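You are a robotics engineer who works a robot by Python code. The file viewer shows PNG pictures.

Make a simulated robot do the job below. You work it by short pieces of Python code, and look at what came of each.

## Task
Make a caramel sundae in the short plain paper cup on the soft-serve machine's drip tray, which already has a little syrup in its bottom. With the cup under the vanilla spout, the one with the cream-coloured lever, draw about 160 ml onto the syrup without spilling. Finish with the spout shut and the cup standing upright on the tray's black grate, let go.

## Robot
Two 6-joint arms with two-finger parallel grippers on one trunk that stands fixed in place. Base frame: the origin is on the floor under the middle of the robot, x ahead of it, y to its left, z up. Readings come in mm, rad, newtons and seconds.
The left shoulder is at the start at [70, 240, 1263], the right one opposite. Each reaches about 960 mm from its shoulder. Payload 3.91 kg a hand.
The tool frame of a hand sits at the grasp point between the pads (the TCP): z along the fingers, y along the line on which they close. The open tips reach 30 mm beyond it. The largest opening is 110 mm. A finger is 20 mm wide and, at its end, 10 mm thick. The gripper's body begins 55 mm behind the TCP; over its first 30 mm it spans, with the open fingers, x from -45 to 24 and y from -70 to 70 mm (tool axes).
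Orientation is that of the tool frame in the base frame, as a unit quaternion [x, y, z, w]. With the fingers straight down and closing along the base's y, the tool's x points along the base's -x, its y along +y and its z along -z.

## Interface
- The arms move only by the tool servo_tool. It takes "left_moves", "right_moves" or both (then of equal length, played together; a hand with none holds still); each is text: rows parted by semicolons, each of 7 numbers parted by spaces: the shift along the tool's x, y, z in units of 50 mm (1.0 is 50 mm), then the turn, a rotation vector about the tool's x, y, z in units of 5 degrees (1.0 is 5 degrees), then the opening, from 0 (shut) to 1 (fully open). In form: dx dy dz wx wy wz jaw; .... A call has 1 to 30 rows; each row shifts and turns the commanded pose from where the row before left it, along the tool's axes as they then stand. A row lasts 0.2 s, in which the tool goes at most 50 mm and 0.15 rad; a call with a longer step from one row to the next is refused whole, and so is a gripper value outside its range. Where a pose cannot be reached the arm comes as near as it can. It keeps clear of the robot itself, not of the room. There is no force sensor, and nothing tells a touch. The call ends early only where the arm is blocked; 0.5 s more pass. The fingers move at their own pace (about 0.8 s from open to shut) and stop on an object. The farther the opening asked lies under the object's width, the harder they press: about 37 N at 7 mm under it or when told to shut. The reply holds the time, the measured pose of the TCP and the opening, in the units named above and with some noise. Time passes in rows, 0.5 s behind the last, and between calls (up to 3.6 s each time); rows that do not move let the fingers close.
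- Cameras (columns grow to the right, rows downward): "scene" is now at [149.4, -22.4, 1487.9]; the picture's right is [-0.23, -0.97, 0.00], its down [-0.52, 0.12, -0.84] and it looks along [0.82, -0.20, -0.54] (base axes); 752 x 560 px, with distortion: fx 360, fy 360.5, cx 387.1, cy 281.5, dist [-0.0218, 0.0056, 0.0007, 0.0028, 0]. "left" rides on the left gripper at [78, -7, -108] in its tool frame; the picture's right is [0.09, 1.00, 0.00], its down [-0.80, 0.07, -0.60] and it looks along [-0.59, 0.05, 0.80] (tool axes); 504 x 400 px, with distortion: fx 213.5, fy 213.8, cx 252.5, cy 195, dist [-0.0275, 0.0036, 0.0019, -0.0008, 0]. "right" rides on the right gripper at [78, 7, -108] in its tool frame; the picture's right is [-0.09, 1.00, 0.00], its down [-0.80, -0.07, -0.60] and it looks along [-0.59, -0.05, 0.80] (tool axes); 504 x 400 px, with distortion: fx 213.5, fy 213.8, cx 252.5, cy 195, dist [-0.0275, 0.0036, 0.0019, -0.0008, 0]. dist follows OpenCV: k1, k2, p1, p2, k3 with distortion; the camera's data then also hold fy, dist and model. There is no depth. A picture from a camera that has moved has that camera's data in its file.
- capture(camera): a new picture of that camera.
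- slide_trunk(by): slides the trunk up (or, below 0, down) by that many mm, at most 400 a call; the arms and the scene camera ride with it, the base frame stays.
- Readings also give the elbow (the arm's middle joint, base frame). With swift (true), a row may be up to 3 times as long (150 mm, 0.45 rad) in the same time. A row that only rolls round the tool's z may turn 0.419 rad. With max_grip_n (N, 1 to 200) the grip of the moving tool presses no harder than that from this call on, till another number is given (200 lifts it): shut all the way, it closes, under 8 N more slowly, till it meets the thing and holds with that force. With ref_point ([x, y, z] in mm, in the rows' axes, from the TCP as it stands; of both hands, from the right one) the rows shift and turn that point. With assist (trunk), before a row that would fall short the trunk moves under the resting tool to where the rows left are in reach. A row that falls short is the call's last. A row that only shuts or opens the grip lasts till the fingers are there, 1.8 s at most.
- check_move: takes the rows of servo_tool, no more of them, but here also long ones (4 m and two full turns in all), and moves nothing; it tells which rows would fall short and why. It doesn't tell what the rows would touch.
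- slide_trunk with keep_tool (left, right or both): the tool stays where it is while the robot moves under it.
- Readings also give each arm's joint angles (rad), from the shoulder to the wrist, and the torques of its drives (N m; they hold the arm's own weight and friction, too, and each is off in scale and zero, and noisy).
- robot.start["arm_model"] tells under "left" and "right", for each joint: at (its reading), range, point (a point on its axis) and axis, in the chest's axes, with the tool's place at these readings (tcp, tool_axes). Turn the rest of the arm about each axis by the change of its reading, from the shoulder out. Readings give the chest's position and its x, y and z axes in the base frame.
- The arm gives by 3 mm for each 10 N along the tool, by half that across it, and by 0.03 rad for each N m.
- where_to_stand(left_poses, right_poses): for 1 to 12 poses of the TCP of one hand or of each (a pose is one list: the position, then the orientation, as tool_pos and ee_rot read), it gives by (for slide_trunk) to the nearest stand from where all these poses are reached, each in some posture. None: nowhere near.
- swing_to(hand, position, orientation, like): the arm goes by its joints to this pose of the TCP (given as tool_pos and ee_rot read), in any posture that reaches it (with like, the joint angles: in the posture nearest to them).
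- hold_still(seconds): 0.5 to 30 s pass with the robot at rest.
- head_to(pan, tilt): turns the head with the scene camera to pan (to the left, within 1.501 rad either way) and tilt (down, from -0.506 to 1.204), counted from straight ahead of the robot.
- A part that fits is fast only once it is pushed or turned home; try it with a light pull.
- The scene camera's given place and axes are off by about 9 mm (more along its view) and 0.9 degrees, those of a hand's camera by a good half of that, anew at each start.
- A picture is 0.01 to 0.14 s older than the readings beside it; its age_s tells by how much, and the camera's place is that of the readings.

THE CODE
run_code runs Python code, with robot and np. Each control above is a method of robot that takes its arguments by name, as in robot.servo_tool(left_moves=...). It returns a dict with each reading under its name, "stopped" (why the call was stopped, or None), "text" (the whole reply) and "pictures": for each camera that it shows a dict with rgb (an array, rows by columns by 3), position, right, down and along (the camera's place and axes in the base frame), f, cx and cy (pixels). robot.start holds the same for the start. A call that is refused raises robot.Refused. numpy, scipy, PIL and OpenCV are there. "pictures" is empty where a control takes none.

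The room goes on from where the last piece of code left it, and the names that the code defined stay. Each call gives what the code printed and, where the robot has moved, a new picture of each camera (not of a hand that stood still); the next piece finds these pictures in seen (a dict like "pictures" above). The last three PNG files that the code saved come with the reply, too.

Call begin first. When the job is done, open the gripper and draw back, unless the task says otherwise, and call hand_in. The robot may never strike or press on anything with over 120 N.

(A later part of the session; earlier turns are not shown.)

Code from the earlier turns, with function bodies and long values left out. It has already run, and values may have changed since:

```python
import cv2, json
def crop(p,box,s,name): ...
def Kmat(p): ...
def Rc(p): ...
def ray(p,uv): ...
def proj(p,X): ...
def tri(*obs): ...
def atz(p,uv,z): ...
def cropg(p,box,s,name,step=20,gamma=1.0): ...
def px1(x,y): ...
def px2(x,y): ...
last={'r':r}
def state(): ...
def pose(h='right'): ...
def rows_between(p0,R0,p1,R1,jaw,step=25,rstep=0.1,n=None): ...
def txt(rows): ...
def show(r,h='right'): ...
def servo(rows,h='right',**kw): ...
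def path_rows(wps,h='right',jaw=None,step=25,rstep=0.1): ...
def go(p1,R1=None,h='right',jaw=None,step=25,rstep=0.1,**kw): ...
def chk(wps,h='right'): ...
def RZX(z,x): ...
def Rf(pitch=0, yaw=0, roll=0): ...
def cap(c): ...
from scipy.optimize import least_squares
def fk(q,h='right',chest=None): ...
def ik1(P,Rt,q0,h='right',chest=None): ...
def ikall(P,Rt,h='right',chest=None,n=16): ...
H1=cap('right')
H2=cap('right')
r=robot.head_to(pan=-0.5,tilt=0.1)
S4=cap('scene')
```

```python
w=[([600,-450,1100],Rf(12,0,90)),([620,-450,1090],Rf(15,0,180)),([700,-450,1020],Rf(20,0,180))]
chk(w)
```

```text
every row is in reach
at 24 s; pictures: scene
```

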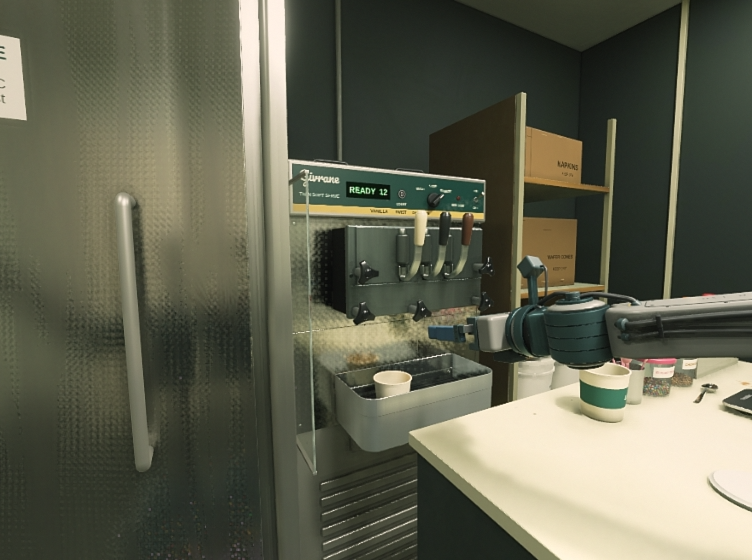

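```python
r=servo(path_rows(w[:2],rstep=.14));show(r)
r=go([690,-450,1030],Rf(20,0,180))
H3=cap('right');print(H3['position'])
cropg(H3,(100,0,400,240),3.5,'a.png',gamma=.7)
```

```text
t 29.8 stop None pos [618.3, -452.0, 1092.3] x [-0.263 -0.001 -0.965] z [ 0.965 -0.002 -0.263] open 110.2 
  q [-0.017, 2.313, 0.0, 1.972, 0.672, -0.295, 1.677] elbow [93.2, -545.2, 1231.4] tau [10.25, 13.49, 0.99, -7.15, -0.07, -0.3, -0.12] chest 954.8
t 31.2 stop None pos [688.5, -447.5, 1030.5] x [-0.334  0.003 -0.942] z [ 0.942 -0.002 -0.334] open 110.2 
  q [-0.311, 2.482, 0.0, 1.822, 0.08, -0.229, 2.405] elbow [189.0, -491.0, 1258.4] tau [13.62, 12.34, 0.98, -7.8, -0.08, -0.97, -0.01] chest 954.8
[ 560.8 -441.5  995.8]
at 31 s; pictures: scene, right, a.png
```

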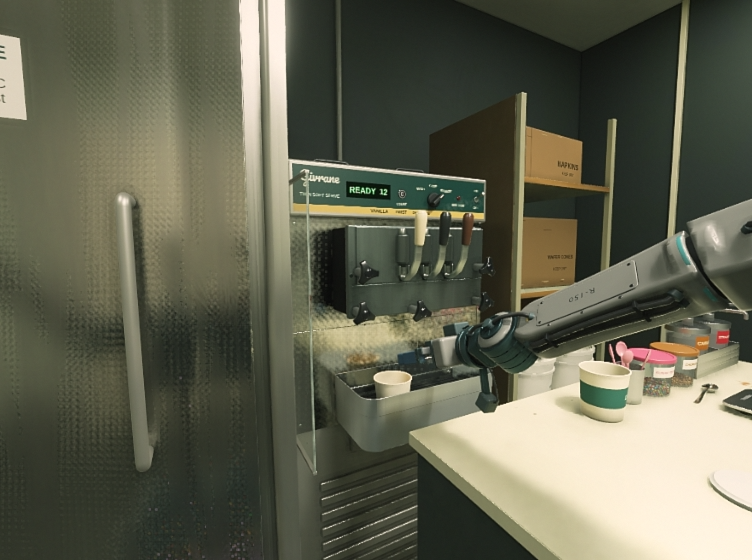

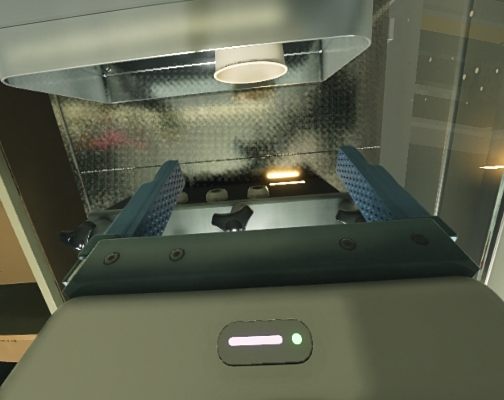

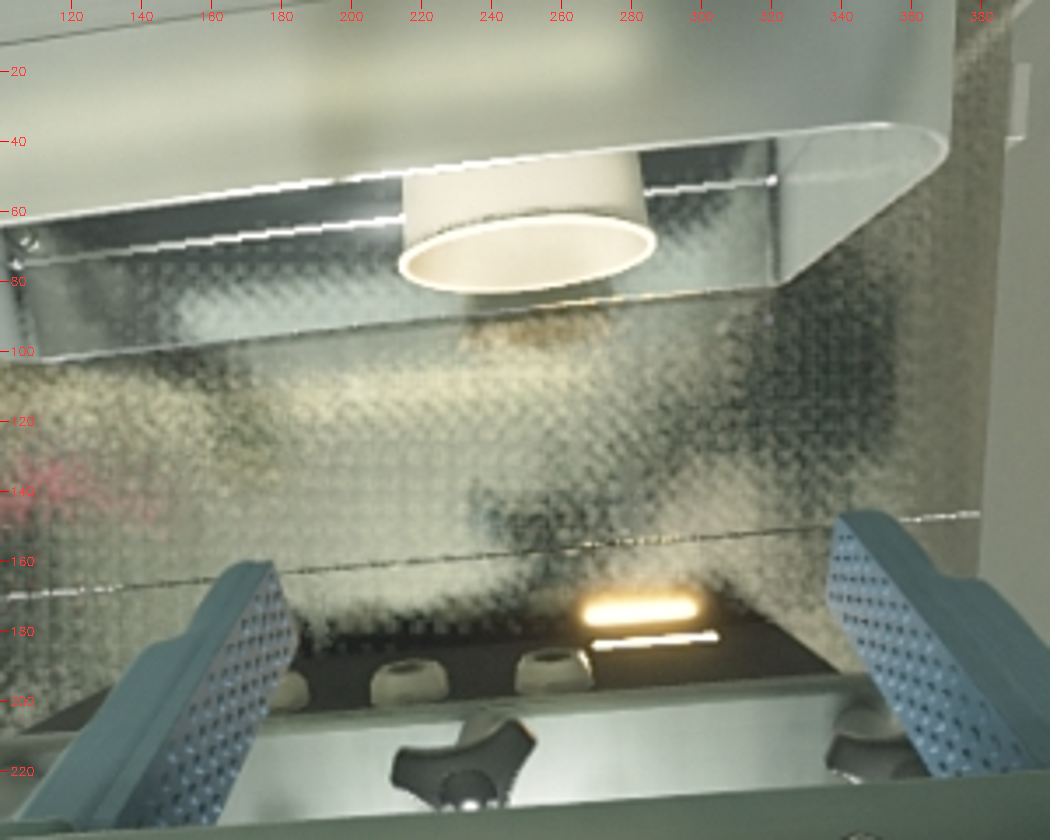

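```python
w=[([700,-390,1015],Rf(15,-15,180)),([740,-450,1005],Rf(18,0,180)),([700,-520,1015],Rf(15,15,180))]
chk(w)
```

```text
right hand would fall short: row 1, 2, 4, 5, 6 (row 1: joint 2 at its end (1 is at the shoulder); short by 13.0 mm and 0.052 rad; another posture of the arm reaches the last pose; with assist the robot looks for a place from which the rows are in reach)
at 31 s; pictures: scene
```

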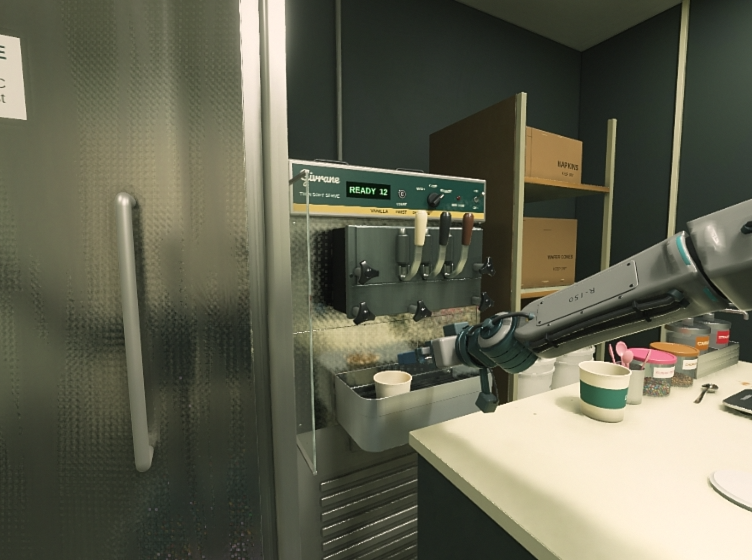

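```python
qn=np.array(last['r']['right_joint angles'])
def tryp(P,Rt,h='right',q=None,chest=None):
    q,e=ik1(np.array(P,float),Rt,last['r'][h+'_joint angles'] if q is None else q,h,chest);print(P,q,round(e,4),'elbow',fk(q,h,chest)[2][3].round(),'wrist',fk(q,h,chest)[2][5].round());return q
tryp([690,-560,1020],Rf(18,15,180))
tryp([690,-600,1020],Rf(18,20,180))
tryp([720,-520,1010],Rf(18,10,180))
tryp([640,-400,1020],Rf(15,0,180))
tryp([660,-420,1020],Rf(15,0,180))
tryp([715,-450,1005],Rf(18,0,180))
```

```text
[690, -560, 1020] [-0.345  2.2    0.     1.503  0.57   0.304  1.55 ] 0.0 elbow [ 170. -571. 1176.] wrist [ 515. -607. 1079.]
[690, -600, 1020] [-0.405  2.175  0.     1.336  0.5    0.527  1.58 ] 0.0 elbow [ 180. -577. 1161.] wrist [ 520. -662. 1079.]
[720, -520, 1010] [-0.401  2.349  0.     1.653 -0.727 -0.155  3.002] 0.1309 elbow [ 201. -531. 1212.] wrist [ 530. -525. 1065.]
[640, -400, 1020] [-0.244  2.476  0.     2.056  0.023 -0.472  2.455] 0.0 elbow [ 167. -493. 1263.] wrist [ 456. -400. 1069.]
[660, -420, 1020] [-0.283  2.461  0.     1.974 -0.033 -0.421  2.492] 0.0 elbow [ 178. -497. 1256.] wrist [ 476. -420. 1069.]
[715, -450, 1005] [-0.43   2.518  0.     1.764 -0.235 -0.296  2.746] 0.0 elbow [ 227. -479. 1249.] wrist [ 534. -450. 1064.]
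at 31 s; pictures: none, as the robot has not moved
```

```python
w=[([640,-390,1015],Rf(18,0,180)),([715,-450,1000],Rf(20,0,180)),([670,-520,1010],Rf(18,-3,180))]
for P,Rt in w: tryp(P,Rt)
rows=path_rows(w,step=60,rstep=.3);t=robot.check_move(right_moves=txt(rows))['text'];print(t)
Hs=[]
if 'every row' in t:
    for P,Rt in w:
        go(P,Rt);Hs.append(cap('right'))
    for i,p in enumerate(Hs): cropg(p,(130,0,390,230),4,'abc'[i]+'.png',gamma=.7)
```

```text
[640, -390, 1015] [-0.252  2.524  0.     2.055  0.085 -0.435  2.448] 0.0 elbow [ 172. -477. 1274.] wrist [ 459. -390. 1074.]
[715, -450, 1000] [-0.434  2.523  0.     1.756 -0.193 -0.26   2.712] 0.0 elbow [ 228. -477. 1250.] wrist [ 536. -450. 1065.]
[670, -520, 1010] [-0.266  2.253  0.     1.796  0.289 -0.243  1.987] 0.0 elbow [ 157. -558. 1199.] wrist [ 490. -511. 1069.]
every row is in reach
t 32.6 stop None pos [640.0, -391.6, 1014.6] x [-0.31  -0.002 -0.951] z [ 0.951 -0.003 -0.31 ] open 110.2 
  q [-0.244, 2.515, 0.0, 2.058, 0.098, -0.433, 2.424] elbow [172.4, -478.1, 1272.8] tau [12.32, 10.55, 0.82, -6.32, -0.24, -0.94, -0.04] chest 954.8
t 34.1 stop None pos [716.1, -450.5, 1000.6] x [-0.345 -0.001 -0.938] z [ 0.938  0.006 -0.345] open 110.2 
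  q [-0.426, 2.519, 0.0, 1.759, -0.202, -0.25, 2.714] elbow [226.3, -480.4, 1247.6] tau [15.32, 11.46, 0.87, -7.61, 0.0, -0.97, -0.06] chest 954.8
t 35.4 stop None pos [669.7, -519.5, 1010.3] x [-0.313  0.013 -0.95 ] z [ 0.949 -0.047 -0.313] open 110.2 
  q [-0.255, 2.246, 0.0, 1.805, 0.332, -0.246, 1.937] elbow [154.8, -560.1, 1200.3] tau [13.04, 14.88, 0.63, -5.83, -0.03, -0.59, -0.08] chest 954.8
at 35 s; pictures: scene, right, a.png, b.png, c.png
```

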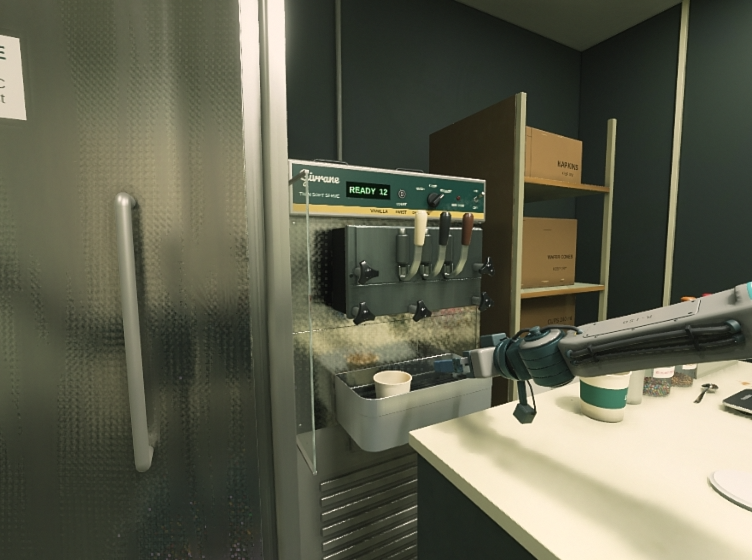

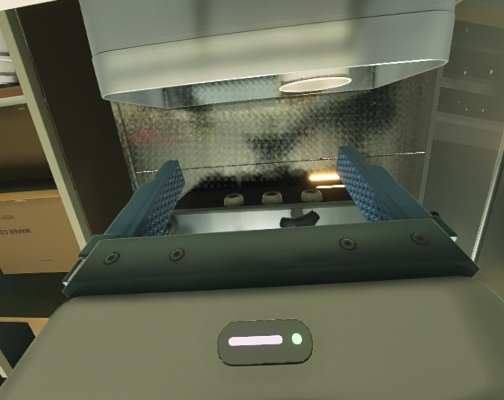

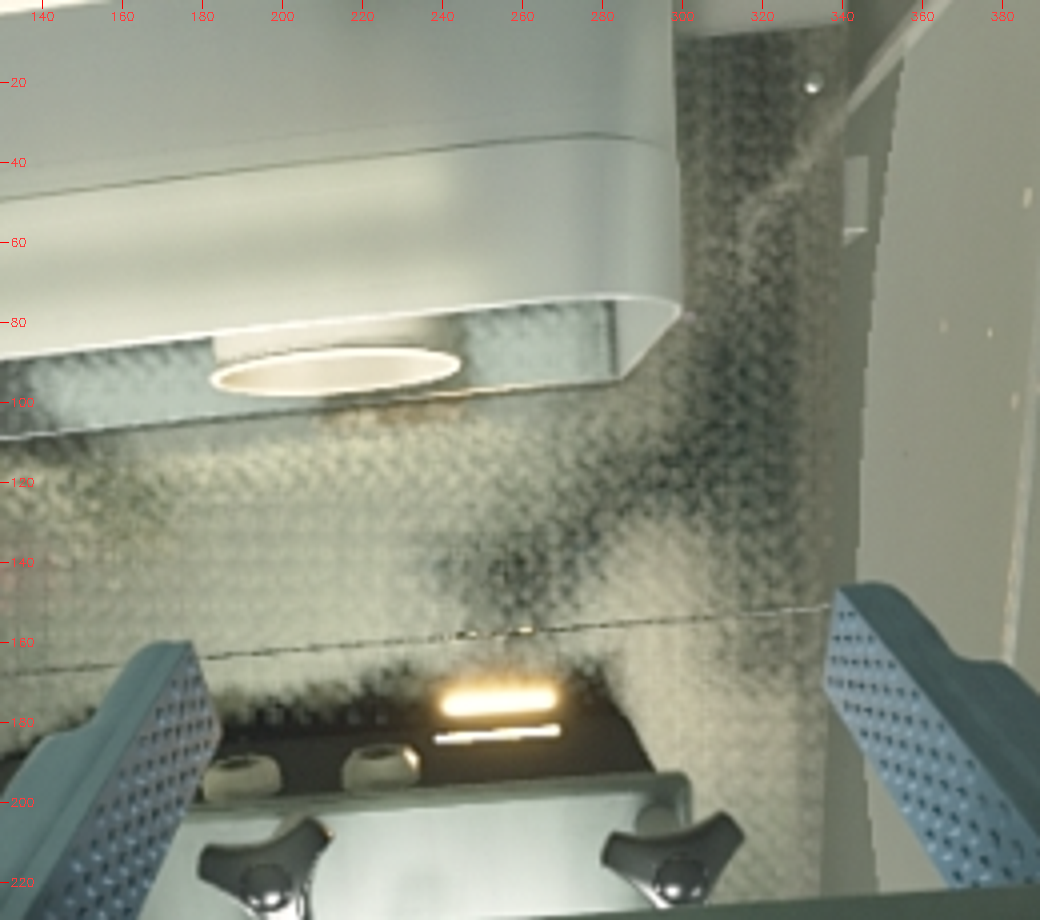

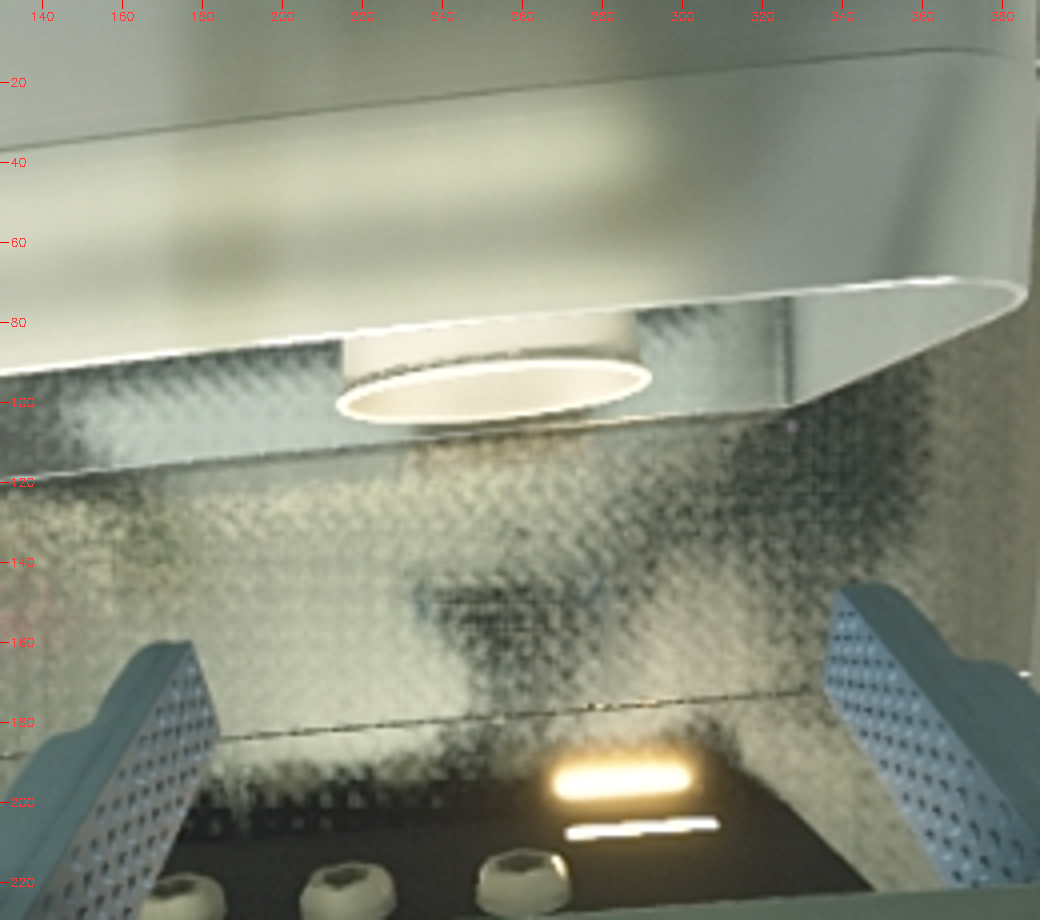

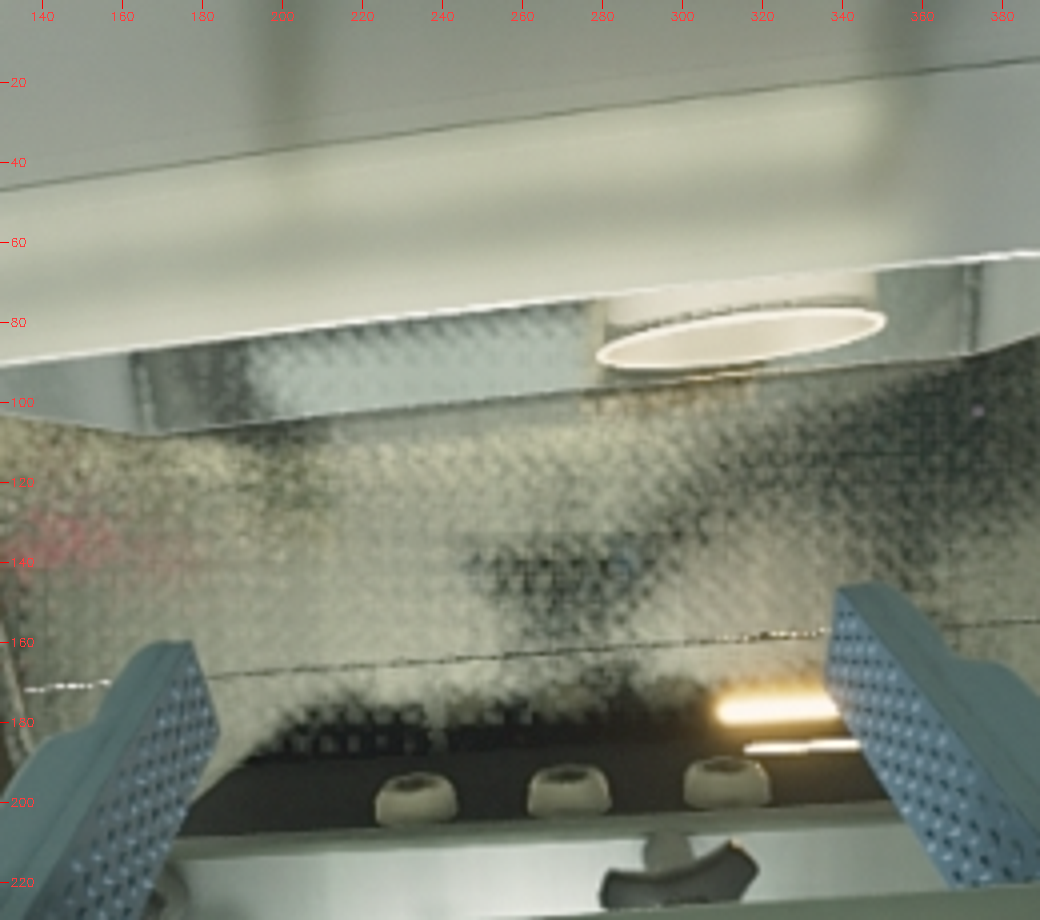

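```python
def pa(x,y): return (130+x/4-.5,y/4-.5)
def pb(x,y): return (100+x/3.5-.5,y/3.5-.5)
print('vanilla',*tri((Hs[0],pa(381,752)),(Hs[1],pa(523,861)),(Hs[2],pa(726,766)),(H3,pb(553,657))))
print('twist',*tri((Hs[0],pa(240,763)),(Hs[1],pa(347,874)),(Hs[2],pa(568,773)),(H3,pb(408,667))))
print('choc',*tri((Hs[1],pa(177,884)),(Hs[2],pa(415,780))))
rimobs=[(Hs[0],[pa(211,380),pa(461,363),pa(337,394),pa(335,348)]),(Hs[1],[pa(337,405),pa(651,377),pa(497,421),pa(491,360)]),(Hs[2],[pa(597,357),pa(886,320),pa(744,365),pa(738,313)]),
(H3,[pb(399,266),pb(656,242),pb(531,291),pb(524,215)]),(H2,[pb(483,556),pb(640,547),pb(560,504),pb(565,597)]),(H1,[pb(510,702),pb(639,697),pb(573,652),pb(576,747)])]
th=np.linspace(0,2*np.pi,720)
def circ(c,rad): return np.array(c)+np.c_[rad*np.cos(th),rad*np.sin(th),0*th]
def fitcirc(obs,x0):
    def f(x):
        out=[]
        for p,uvs in obs:
            e=proj(p,circ(x[:3],x[3])).astype(np.float32)
            out+=[cv2.pointPolygonTest((e*100).reshape(-1,1,2),(float(u*100),float(v*100)),True)/100 for u,v in uvs]
        return np.array(out)
    s=least_squares(f,x0,diff_step=1e-4);return s.x,s.fun
print(*fitcirc(rimobs[:4],[857,-450,925,44]));print(*fitcirc(rimobs,[857,-450,925,44]));print(*fitcirc(rimobs[4:],[857,-450,925,44]))
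```

```text
vanilla [ 856.012 -449.179 1072.239] [0.8, 1.6, 0.7, 1.4]
twist [ 853.956 -508.779 1071.612] [1.3, 1.5, 1.1, 1.1]
choc [ 860.12  -568.942 1072.351] [0.3, 0.3]
[ 850.883 -446.927  927.083   45.064] [-0.178  0.375 -1.133 -0.637  1.063 -0.473 -0.888 -1.852  0.349  0.398 -1.205 -1.195 -0.126  0.771 -1.72  -0.311]
[ 866.083 -448.192  924.1     48.082] [-0.698  0.817 -1.577  0.193  1.889 -0.932 -1.441 -0.926  1.47  -1.969 -1.831 -0.172  1.233  0.701 -1.171 -0.767  2.23  -1.665 -0.774  1.67   2.35
 -1.365  0.2    0.573]
[ 858.694 -452.824  932.573   45.819] [-0.192 -0.058  0.139  0.11   0.087 -0.075  0.066  0.079]
at 35 s; pictures: none, as the robot has not moved
```

```python
qh=[-0.25,2.2,0,1.8,0,-0.4,-1.1]
for chest in (800,950,1100,1280,1400):
    print('chest',chest)
    for P,Rt in (([750,-451,1265],Rf(15)),([700,-451,1210],Rf(-15)),([804,-449,977],Rf(15)),([760,-449,1010],Rf(15))):
        tryp(P,Rt,q=qh,chest=chest)
        tryp(P,Rt,q=[0.6,0.6,0,1.6,-2.6,.8,0],chest=chest)
```

```text
chest 800
[750, -451, 1265] [-0.204  2.566  0.     1.149  0.724  0.47  -1.229] 0.636 elbow [ 160. -464. 1133.] wrist [ 502. -554. 1204.]
[750, -451, 1265] [ 2.05   0.315  0.     0.656 -2.862  1.416 -0.258] 0.0479 elbow [ 407. -368.  998.] wrist [ 565. -460. 1309.]
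[700, -451, 1210] [-0.142  2.566  0.     1.463 -1.    -0.396  0.42 ] 0.219 elbow [ 139. -464. 1138.] wrist [ 498. -496. 1136.]
[700, -451, 1210] [ 1.543  0.449  0.     1.42  -2.667  1.145 -0.072] 0.0 elbow [ 440. -419.  810.] wrist [ 516. -451. 1161.]
[804, -449, 977] [-0.462  2.566  0.     1.419 -1.49  -0.265  0.921] 0.2827 elbow [ 242. -464. 1099.] wrist [ 585. -504.  997.]
[804, -449, 977] [ 1.299  0.418  0.     1.335 -2.713  1.345 -0.098] 0.0 elbow [ 437. -407.  719.] wrist [ 620. -449. 1026.]
[760, -449, 1010] [-0.337  2.566  0.     1.498 -1.595 -0.158  1.021] 0.1993 elbow [ 203. -464. 1118.] wrist [ 553. -489. 1036.]
[760, -449, 1010] [ 1.325  0.453  0.     1.443 -2.686  1.471 -0.056] 0.0 elbow [ 433. -420.  730.] wrist [ 576. -449. 1059.]
chest 950
[750, -451, 1265] [-0.244  2.566  0.     1.378  0.803  0.252 -1.36 ] 0.3293 elbow [ 173. -464. 1279.] wrist [ 530. -513. 1267.]
[750, -451, 1265] [ 1.591  0.396  0.     1.242 -2.762  1.547 -0.125] 0.0 elbow [ 448. -399.  978.] wrist [ 566. -451. 1314.]
[700, -451, 1210] [-0.253  2.554  0.     1.712 -0.477 -0.637 -0.132] 0.0 elbow [ 175. -468. 1276.] wrist [ 516. -451. 1161.]
[700, -451, 1210] [ 1.136  0.588  0.     1.712 -2.61   0.992  0.093] 0.0 elbow [ 388. -468.  824.] wrist [ 516. -451. 1161.]
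[804, -449, 977] [-0.655  2.566  0.     1.522 -0.858 -0.402  0.272] 0.1685 elbow [ 296. -464. 1211.] wrist [ 599. -485. 1017.]
[804, -449, 977] [ 0.962  0.472  0.     1.493 -2.655  1.154 -0.039] 0.0 elbow [ 381. -427.  758.] wrist [ 620. -449. 1026.]
[760, -449, 1010] [-0.521  2.566  0.     1.639 -0.562 -0.331 -0.024] 0.0576 elbow [ 259. -464. 1238.] wrist [ 570. -462. 1055.]
[760, -449, 1010] [ 0.958  0.535  0.     1.631 -2.617  1.271  0.032] 0.0 elbow [ 370. -450.  764.] wrist [ 576. -449. 1059.]
chest 1100
[750, -451, 1265] [-0.362  2.566  0.     1.572 -0.969 -0.149  0.39 ] 0.1133 elbow [ 211. -464. 1415.] wrist [ 553. -475. 1303.]
[750, -451, 1265] [ 1.2    0.5    0.     1.547 -2.64   1.44  -0.012] 0.0 elbow [ 413. -437.  988.] wrist [ 566. -451. 1314.]
[700, -451, 1210] [-0.465  2.451  0.     1.85  -0.545 -0.956 -0.217] 0.0 elbow [ 230. -502. 1374.] wrist [ 516. -451. 1161.]
[700, -451, 1210] [ 0.736  0.691  0.     1.85  -2.679  0.709  0.272] 0.0 elbow [ 297. -502.  879.] wrist [ 516. -451. 1161.]
[804, -449, 977] [-0.921  2.566  0.     1.515 -0.763 -0.636  0.17 ] 0.1714 elbow [ 356. -464. 1292.] wrist [ 599. -486. 1027.]
[804, -449, 977] [ 0.69   0.473  0.     1.494 -2.642  0.883 -0.045] 0.0 elbow [ 318. -427.  831.] wrist [ 620. -449. 1026.]
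[760, -449, 1010] [-0.799  2.566  0.     1.667 -0.53  -0.622 -0.067] 0.0309 elbow [ 331. -464. 1326.] wrist [ 573. -456. 1059.]
[760, -449, 1010] [ 0.644  0.554  0.     1.665 -2.623  0.986  0.059] 0.0 elbow [ 295. -456.  833.] wrist [ 576. -449. 1059.]
chest 1280
[750, -451, 1265] [-0.634  2.562  0.     1.698 -0.442 -0.484 -0.151] 0.0 elbow [ 290. -465. 1545.] wrist [ 566. -451. 1314.]
[750, -451, 1265] [ 0.771  0.579  0.     1.698 -2.598  1.14   0.076] 0.0 elbow [ 324. -465. 1048.] wrist [ 566. -451. 1314.]
[700, -451, 1210] [-0.888  2.482  0.     1.813 -0.611 -1.346 -0.152] 0.0 elbow [ 334. -492. 1469.] wrist [ 516. -451. 1161.]
[700, -451, 1210] [ 0.37   0.67   0.     1.805 -2.862  0.324  0.402] 0.0235 elbow [ 205. -495.  988.] wrist [ 517. -455. 1163.]
[804, -449, 977] [-1.152  2.566  0.     1.481 -0.774 -0.713  0.178] 0.3971 elbow [ 393. -464. 1402.] wrist [ 577. -492. 1093.]
[804, -449, 977] [ 0.503  0.404  0.     1.285 -2.554  0.512 -0.228] 0.0 elbow [ 269. -402.  960.] wrist [ 620. -449. 1026.]
[760, -449, 1010] [-1.152  2.566  0.     1.554 -0.676 -0.838  0.073] 0.1717 elbow [ 393. -464. 1402.] wrist [ 559. -478. 1082.]
[760, -449, 1010] [ 0.407  0.477  0.     1.504 -2.622  0.609 -0.053] 0.0 elbow [ 232. -429.  954.] wrist [ 576. -449. 1059.]
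chest 1400
[750, -451, 1265] [-0.884  2.566  0.     1.677 -0.517 -0.715 -0.081] 0.013 elbow [ 349. -464. 1603.] wrist [ 565. -454. 1314.]
[750, -451, 1265] [ 0.545  0.567  0.     1.677 -2.623  0.896  0.073] 0.0 elbow [ 266. -461. 1115.] wrist [ 566. -451. 1314.]
[700, -451, 1210] [-1.152  2.548  0.     1.715 -0.584 -1.482 -0.081] 0.0773 elbow [ 389. -470. 1520.] wrist [ 510. -452. 1181.]
[700, -451, 1210] [ 0.235  0.572  0.     1.653 -2.862  0.049  0.292] 0.0326 elbow [ 170. -462. 1070.] wrist [ 518. -457. 1161.]
[804, -449, 977] [-1.152  2.566  0.     1.551 -0.693 -0.583  0.095] 0.8161 elbow [ 393. -464. 1522.] wrist [ 559. -479. 1202.]
[804, -449, 977] [ 0.491  0.34   0.     0.988 -2.106  0.268 -0.766] 0.0 elbow [ 270. -377. 1069.] wrist [ 620. -449. 1026.]
[760, -449, 1010] [-1.152  2.566  0.     1.607 -0.612 -0.666  0.011] 0.5836 elbow [ 393. -464. 1522.] wrist [ 544. -468. 1195.]
[760, -449, 1010] [ 0.353  0.399  0.     1.266 -2.434  0.351 -0.345] 0.0 elbow [ 219. -400. 1053.] wrist [ 576. -449. 1059.]
at 35 s; pictures: none, as the robot has not moved
```

```python
w=[([610,-460,1090],Rf(12,0,180)),([590,-450,1100],Rf(10,0,90)),([580,-450,1100],Rf(10,0,0))]
t=robot.check_move(right_moves=txt(path_rows(w,step=60,rstep=.3)))['text'];print(t)
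if 'every row' in t:
    r=servo(path_rows(w,rstep=.14));show(r)
    r=robot.slide_trunk(by=200);last['r']=r;show(r)
    H4=cap('right')
    r=robot.slide_trunk(by=185,keep_tool='right');last['r']=r;show(r)
    r=robot.head_to(pan=-0.55,tilt=0.5);last['r']=r
```

```text
every row is in reach
t 41.9 stop None pos [581.8, -449.7, 1099.8] x [ 0.168 -0.002  0.986] z [ 0.986 -0.004 -0.168] open 110.2 
  q [0.134, 2.138, 0.0, 2.093, 0.639, -0.436, -1.574] elbow [64.1, -583.9, 1176.8] tau [7.35, 14.77, 0.78, -5.55, -0.29, -0.16, -0.05] chest 954.8
t 44.8 stop None pos [580.0, -449.5, 1297.9] x [ 0.168 -0.002  0.986] z [ 0.986 -0.004 -0.168] open 110.2 
  q [0.136, 2.143, 0.0, 2.089, 0.648, -0.433, -1.578] elbow [61.2, -586.0, 1374.4] tau [7.17, 15.47, 0.7, -6.19, -0.22, -0.02, -0.06] chest 1151.7
t 48.1 stop None pos [580.8, -449.1, 1299.4] x [ 0.168 -0.002  0.986] z [ 0.986 -0.004 -0.168] open 110.2 
  q [-0.094, 1.698, 0.0, 2.213, 0.12, -0.639, -1.539] elbow [93.1, -647.0, 1382.7] tau [8.54, 17.54, 0.96, -1.35, -0.44, -0.11, -0.08] chest 1334.5
at 49 s; pictures: scene, right, left
```

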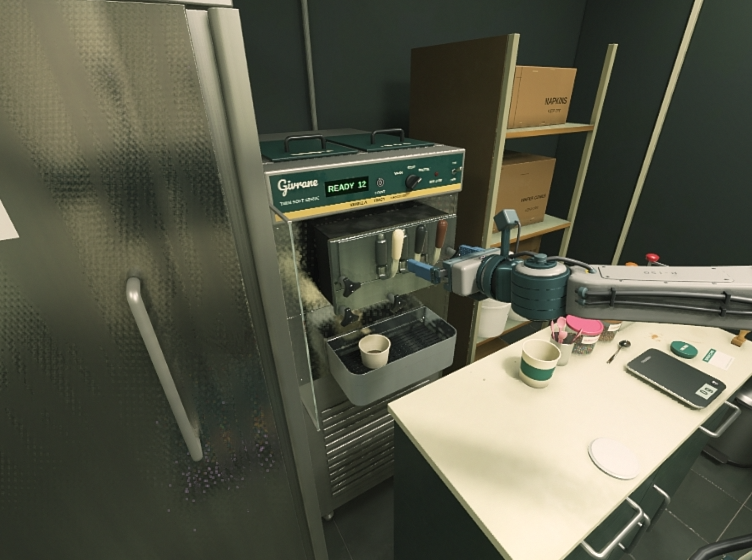

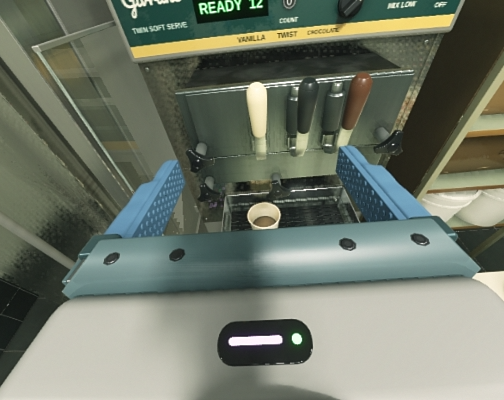

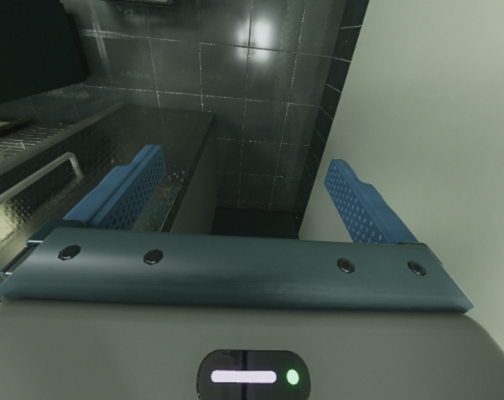

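```python
H5=seen['right'];S5=seen['scene']
q0=np.array(last['r']['right_joint angles'])
Pt,Rt=[600,-400,1290],Rf(25)
q1=tryp(Pt,Rt,q=[0.3,0.9,0,2.1,-2.7,.9,0.5])
for s in np.linspace(0,1,7):
    p,R,pts=fk(q0+(q1-q0)*s);print('  ',p.round(),R[:,2].round(2),pts[3].round(),pts[5].round())
try:
    r=robot.swing_to(hand='right',position=Pt,orientation=list(Rt.as_quat()),like=[float(v) for v in q1]);last['r']=r;show(r)
except robot.Refused as e: print('refused',e)
```

```text
[600, -400, 1290] [ 0.533  0.811  0.     2.183 -2.495  1.434  0.434] 0.0 elbow [ 231. -538. 1102.] wrist [ 428. -400. 1370.]
   [ 579. -450. 1300.] [ 0.99 -0.   -0.17] [  95. -648. 1385.] [ 392. -450. 1332.]
   [ 569. -387. 1354.] [0.93 0.35 0.11] [  90. -651. 1327.] [ 391. -453. 1334.]
   [ 541. -334. 1366.] [0.77 0.62 0.16] [  98. -645. 1269.] [ 394. -451. 1336.]
   [ 528. -305. 1342.] [0.68 0.74 0.01] [ 117. -631. 1215.] [ 400. -445. 1340.]
   [ 545. -309. 1307.] [ 0.72  0.66 -0.21] [ 148. -608. 1167.] [ 408. -435. 1346.]
   [ 579. -345. 1287.] [ 0.85  0.39 -0.36] [ 186. -577. 1129.] [ 418. -419. 1356.]
   [ 600. -400. 1290.] [ 0.91 -0.   -0.42] [ 231. -538. 1102.] [ 428. -400. 1370.]
t 51.4 stop None pos [599.6, -399.1, 1289.1] x [0.423 0.004 0.906] z [ 0.906 -0.002 -0.423] open 110.2 
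  q [-0.325, 2.316, 0.0, 2.189, 0.154, -0.55, -0.958] elbow [175.1, -541.7, 1592.3] tau [11.56, 12.24, 0.84, -4.14, -0.33, -0.72, -0.06] chest 1336.1
at 51 s; pictures: scene, right
```

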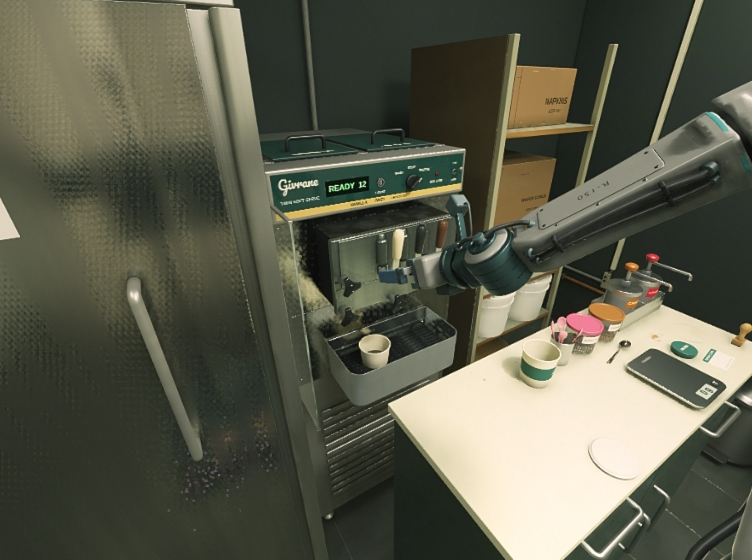

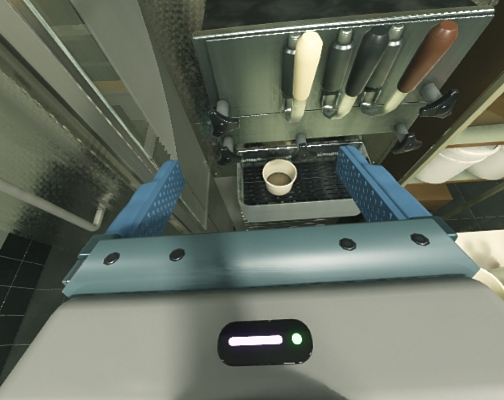

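```python
H6=seen['right']
q0=np.array(last['r']['right_joint angles'])
for Pt,Rt in (([590,-340,1280],Rf(25)),([600,-330,1240],Rf(25,-10))):
  for q1 in ikall(Pt,Rt,n=24):
    print(Pt,q1)
    for s in np.linspace(0,1,7):
        p,R,pts=fk(q0+(q1-q0)*s);print('  ',p.round(),R[:,2].round(2),pts[3].round(),pts[5].round())
```

```text
[590, -340, 1280] [ 0.558  0.55   0.     2.275 -2.687  1.618  0.346]
   [ 598. -400. 1292.] [ 0.91 -0.   -0.42] [ 178. -541. 1594.] [ 426. -400. 1373.]
   [ 567. -352. 1315.] [ 0.86  0.42 -0.29] [ 122. -609. 1509.] [ 404. -432. 1371.]
   [ 525. -320. 1312.] [ 0.71  0.66 -0.25] [  92. -645. 1400.] [ 391. -446. 1359.]
   [ 507. -308. 1284.] [ 0.63  0.71 -0.32] [  97. -646. 1283.] [ 388. -442. 1345.]
   [ 528. -311. 1259.] [ 0.7   0.58 -0.41] [ 134. -612. 1176.] [ 395. -422. 1337.]
   [ 567. -325. 1259.] [ 0.84  0.32 -0.43] [ 197. -546. 1095.] [ 407. -386. 1341.]
   [ 590. -340. 1280.] [ 0.91  0.   -0.42] [ 272. -454. 1051.] [ 418. -340. 1360.]
[590, -340, 1280] [ 0.558  0.551  0.     2.275  0.455 -1.618 -2.795]
   [ 598. -400. 1292.] [ 0.91 -0.   -0.42] [ 178. -541. 1594.] [ 426. -400. 1373.]
   [ 586. -457. 1322.] [ 0.96 -0.13 -0.26] [ 122. -609. 1509.] [ 404. -432. 1371.]
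   [ 570. -496. 1323.] [ 0.95 -0.26 -0.19] [  92. -645. 1400.] [ 391. -446. 1359.]
   [ 562. -507. 1306.] [ 0.92 -0.34 -0.21] [  97. -646. 1283.] [ 388. -442. 1345.]
   [ 566. -483. 1282.] [ 0.9  -0.32 -0.29] [ 134. -612. 1176.] [ 395. -422. 1337.]
   [ 579. -425. 1270.] [ 0.9  -0.2  -0.37] [ 197. -546. 1095.] [ 407. -386. 1341.]
   [ 590. -340. 1280.] [ 0.91  0.   -0.42] [ 272. -454. 1051.] [ 418. -340. 1360.]
[600, -330, 1240] [ 0.495  0.317  0.     2.266  0.099 -1.637 -2.874]
   [ 598. -400. 1292.] [ 0.91 -0.   -0.42] [ 178. -541. 1594.] [ 426. -400. 1373.]
   [ 586. -459. 1315.] [ 0.96 -0.12 -0.24] [ 121. -615. 1494.] [ 403. -435. 1360.]
   [ 572. -500. 1310.] [ 0.95 -0.27 -0.14] [  92. -648. 1368.] [ 391. -449. 1336.]
   [ 565. -510. 1286.] [ 0.92 -0.38 -0.14] [  99. -636. 1236.] [ 391. -439. 1312.]
   [ 571. -485. 1255.] [ 0.89 -0.41 -0.22] [ 140. -581. 1119.] [ 402. -408. 1296.]
   [ 586. -423. 1235.] [ 0.88 -0.33 -0.33] [ 203. -488. 1038.] [ 418. -360. 1298.]
   [ 600. -330. 1240.] [ 0.89 -0.16 -0.42] [ 273. -367. 1003.] [ 430. -300. 1320.]
at 51 s; pictures: none, as the robot has not moved
```

```python
try:
    r=robot.swing_to(hand='right',position=[590,-340,1280],orientation=list(Rf(25).as_quat()),like=[0.558,0.55,0.,2.275,-2.687,1.618,0.346]);last['r']=r;show(r)
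except robot.Refused as e: print('refused',e)
```

```text
refused it found no way there; nothing moved
at 51 s; pictures: scene
```

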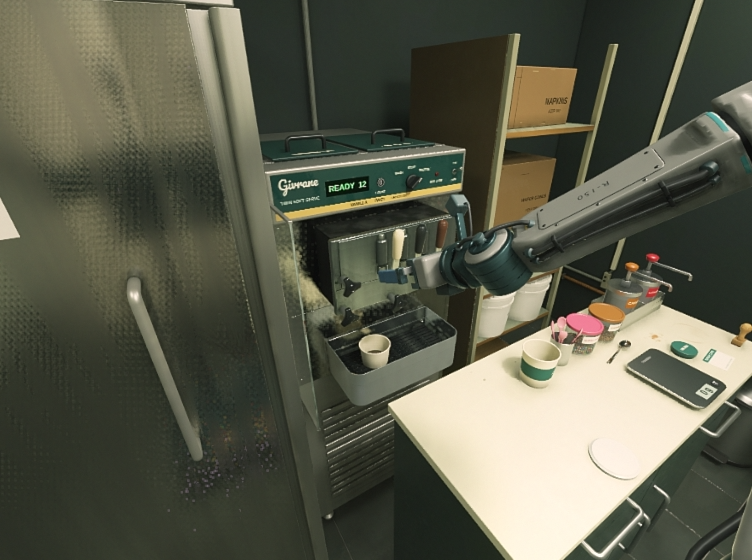

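```python
r=robot.slide_trunk(by=-80);last['r']=r
w=[([620,-520,1200],Rf(5,15)),([690,-640,1170],Rf(0,50))]
for P,Rt in w: tryp(P,Rt)
t=robot.check_move(right_moves=txt(path_rows(w,step=60,rstep=.3)))['text'];print(t)
if 'every row' in t:
    go(*w[0]);H7=cap('right')
    go(*w[1]);H8=cap('right')
    cropg(H7,(170,0,430,200),4,'a.png',gamma=.7)
    cropg(H8,(170,0,430,200),4,'b.png',gamma=.7)
```

```text
[620, -520, 1200] [-0.11   1.571  0.     1.852 -0.79  -0.029 -0.81 ] 0.0176 elbow [  91. -649. 1255.] wrist [ 441. -568. 1216.]
[690, -640, 1170] [ 0.947  0.878  0.     0.643 -1.099  1.551 -1.383] 0.0 elbow [ 296. -555. 1120.] wrist [ 568. -786. 1170.]
right hand would fall short: row 3, 6 (row 3: the arm can't take that pose from this posture; short by 21.0 mm and 0.07 rad; another posture of the arm reaches the last pose; with assist the robot looks for a place from which the rows are in reach)
at 53 s; pictures: scene, right, left
```

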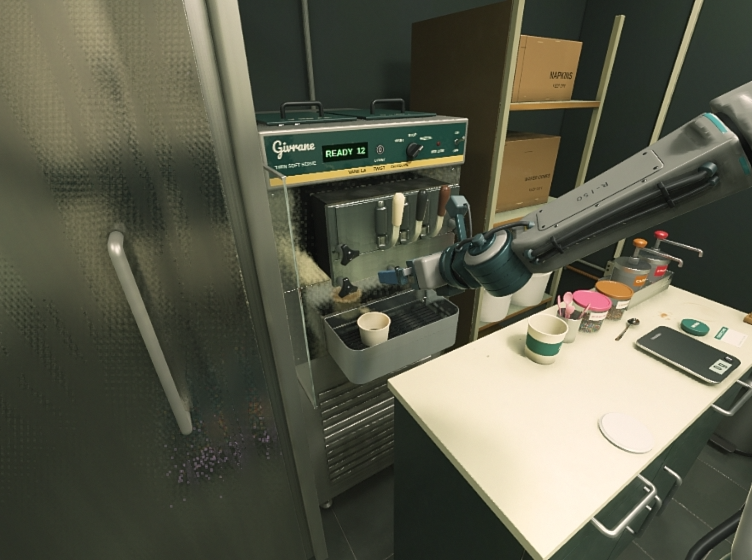

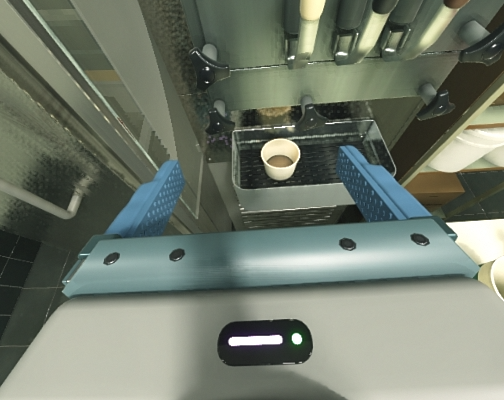

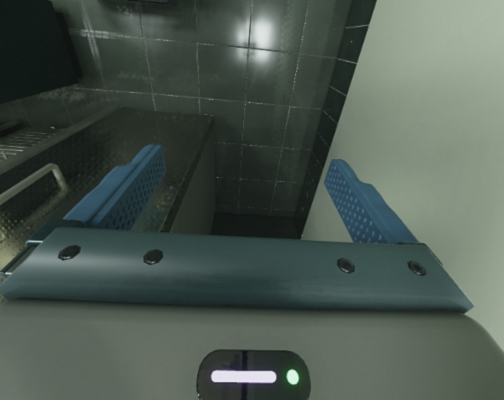

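```python
H7=seen['right']
cropg(H7,(270,0,480,90),5,'a.png',gamma=.7)
qh=[-0.3,2.3,0,1.8,0,-0.5,-1]
tryp([700,-430,1190],Rf(0,0),q=qh)
tryp([700,-400,1190],Rf(0,10),q=qh)
tryp([690,-370,1190],Rf(0,20),q=qh)
tryp([700,-620,1190],Rf(0,10),q=qh)
tryp([710,-600,1190],Rf(0,25),q=qh)
tryp([690,-680,1190],Rf(0,-10),q=qh)
```

```text
[700, -430, 1190] [-0.746  2.487  0.     1.897 -0.507 -1.022 -0.231] 0.0 elbow [ 307. -489. 1482.] wrist [ 510. -430. 1190.]
[700, -400, 1190] [-0.75   2.486  0.     1.884 -0.717 -0.984 -0.113] 0.0 elbow [ 308. -489. 1481.] wrist [ 513. -433. 1190.]
[690, -370, 1190] [-0.746  2.476  0.     1.886 -0.934 -0.97   0.002] 0.0 elbow [ 305. -492. 1480.] wrist [ 511. -435. 1190.]
[700, -620, 1190] [-0.73   2.104  0.     1.429 -1.45  -0.719  0.399] 0.0 elbow [ 226. -592. 1399.] wrist [ 513. -653. 1190.]
[710, -600, 1190] [-0.852  2.179  0.     1.264 -1.742 -0.95   0.732] 0.0 elbow [ 261. -576. 1396.] wrist [ 538. -680. 1190.]
[690, -680, 1190] [-0.685  2.067  0.     1.476 -0.892 -0.641 -0.096] 0.0 elbow [ 211. -600. 1396.] wrist [ 503. -647. 1190.]
at 53 s; pictures: a.png
```

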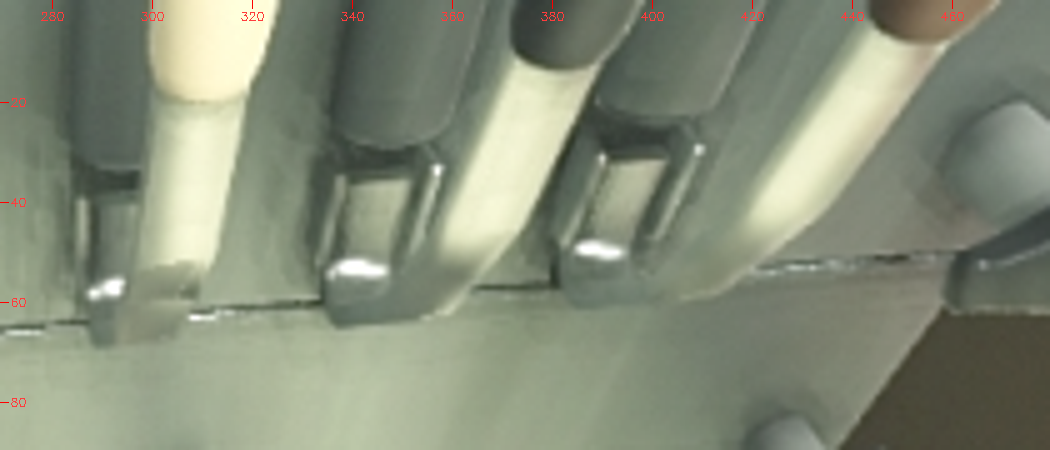

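```python
w=[([640,-420,1190],Rf(5,0)),([690,-400,1170],Rf(-5,5)),([680,-600,1170],Rf(-5,8)),([700,-620,1170],Rf(-5,22))]
for P,Rt in w: tryp(P,Rt,q=qh)
t=robot.check_move(right_moves=txt(path_rows(w,step=60,rstep=.3)))['text'];print(t)
if 'every row' in t:
    servo(path_rows(w[:2]));show(last['r']);H8=cap('right')
    servo(path_rows(w[2:]));show(last['r']);H9=cap('right')
    cropg(H8,(240,0,500,200),4,'a.png',gamma=.7)
    cropg(H9,(100,0,360,200),4,'b.png',gamma=.7)
```

```text
[640, -420, 1190] [-0.594  2.327  0.     2.09  -0.455 -0.936 -0.465] 0.0 elbow [ 246. -537. 1479.] wrist [ 451. -420. 1207.]
[690, -400, 1170] [-0.835  2.523  0.     1.919 -0.606 -1.201 -0.173] 0.0 elbow [ 333. -477. 1466.] wrist [ 501. -416. 1153.]
[680, -600, 1170] [-0.747  2.068  0.     1.541 -1.285 -0.836  0.175] 0.0 elbow [ 219. -599. 1387.] wrist [ 493. -626. 1153.]
[700, -620, 1170] [-0.924  2.156  0.     1.251 -1.61  -1.046  0.628] 0.0 elbow [ 264. -581. 1377.] wrist [ 524. -691. 1153.]
every row is in reach
t 54.8 stop None pos [689.2, -400.5, 1168.5] x [-0.087 -0.011  0.996] z [0.992 0.086 0.088] open 110.2 
  q [-0.833, 2.519, 0.0, 1.927, -0.607, -1.206, -0.175] elbow [330.2, -479.8, 1466.4] tau [17.79, 7.81, 0.79, -4.32, -0.09, -1.23, -0.04] chest 1257.8
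t 57.8 stop None pos [699.8, -620.1, 1170.3] x [-0.08  -0.039  0.996] z [0.924 0.371 0.089] open 110.2 
  q [-0.918, 2.152, 0.0, 1.26, -1.609, -1.044, 0.627] elbow [260.2, -581.5, 1376.0] tau [16.05, 12.68, 0.71, -6.0, 0.7, -0.94, -0.14] chest 1257.2
at 58 s; pictures: scene, right, a.png, b.png
```

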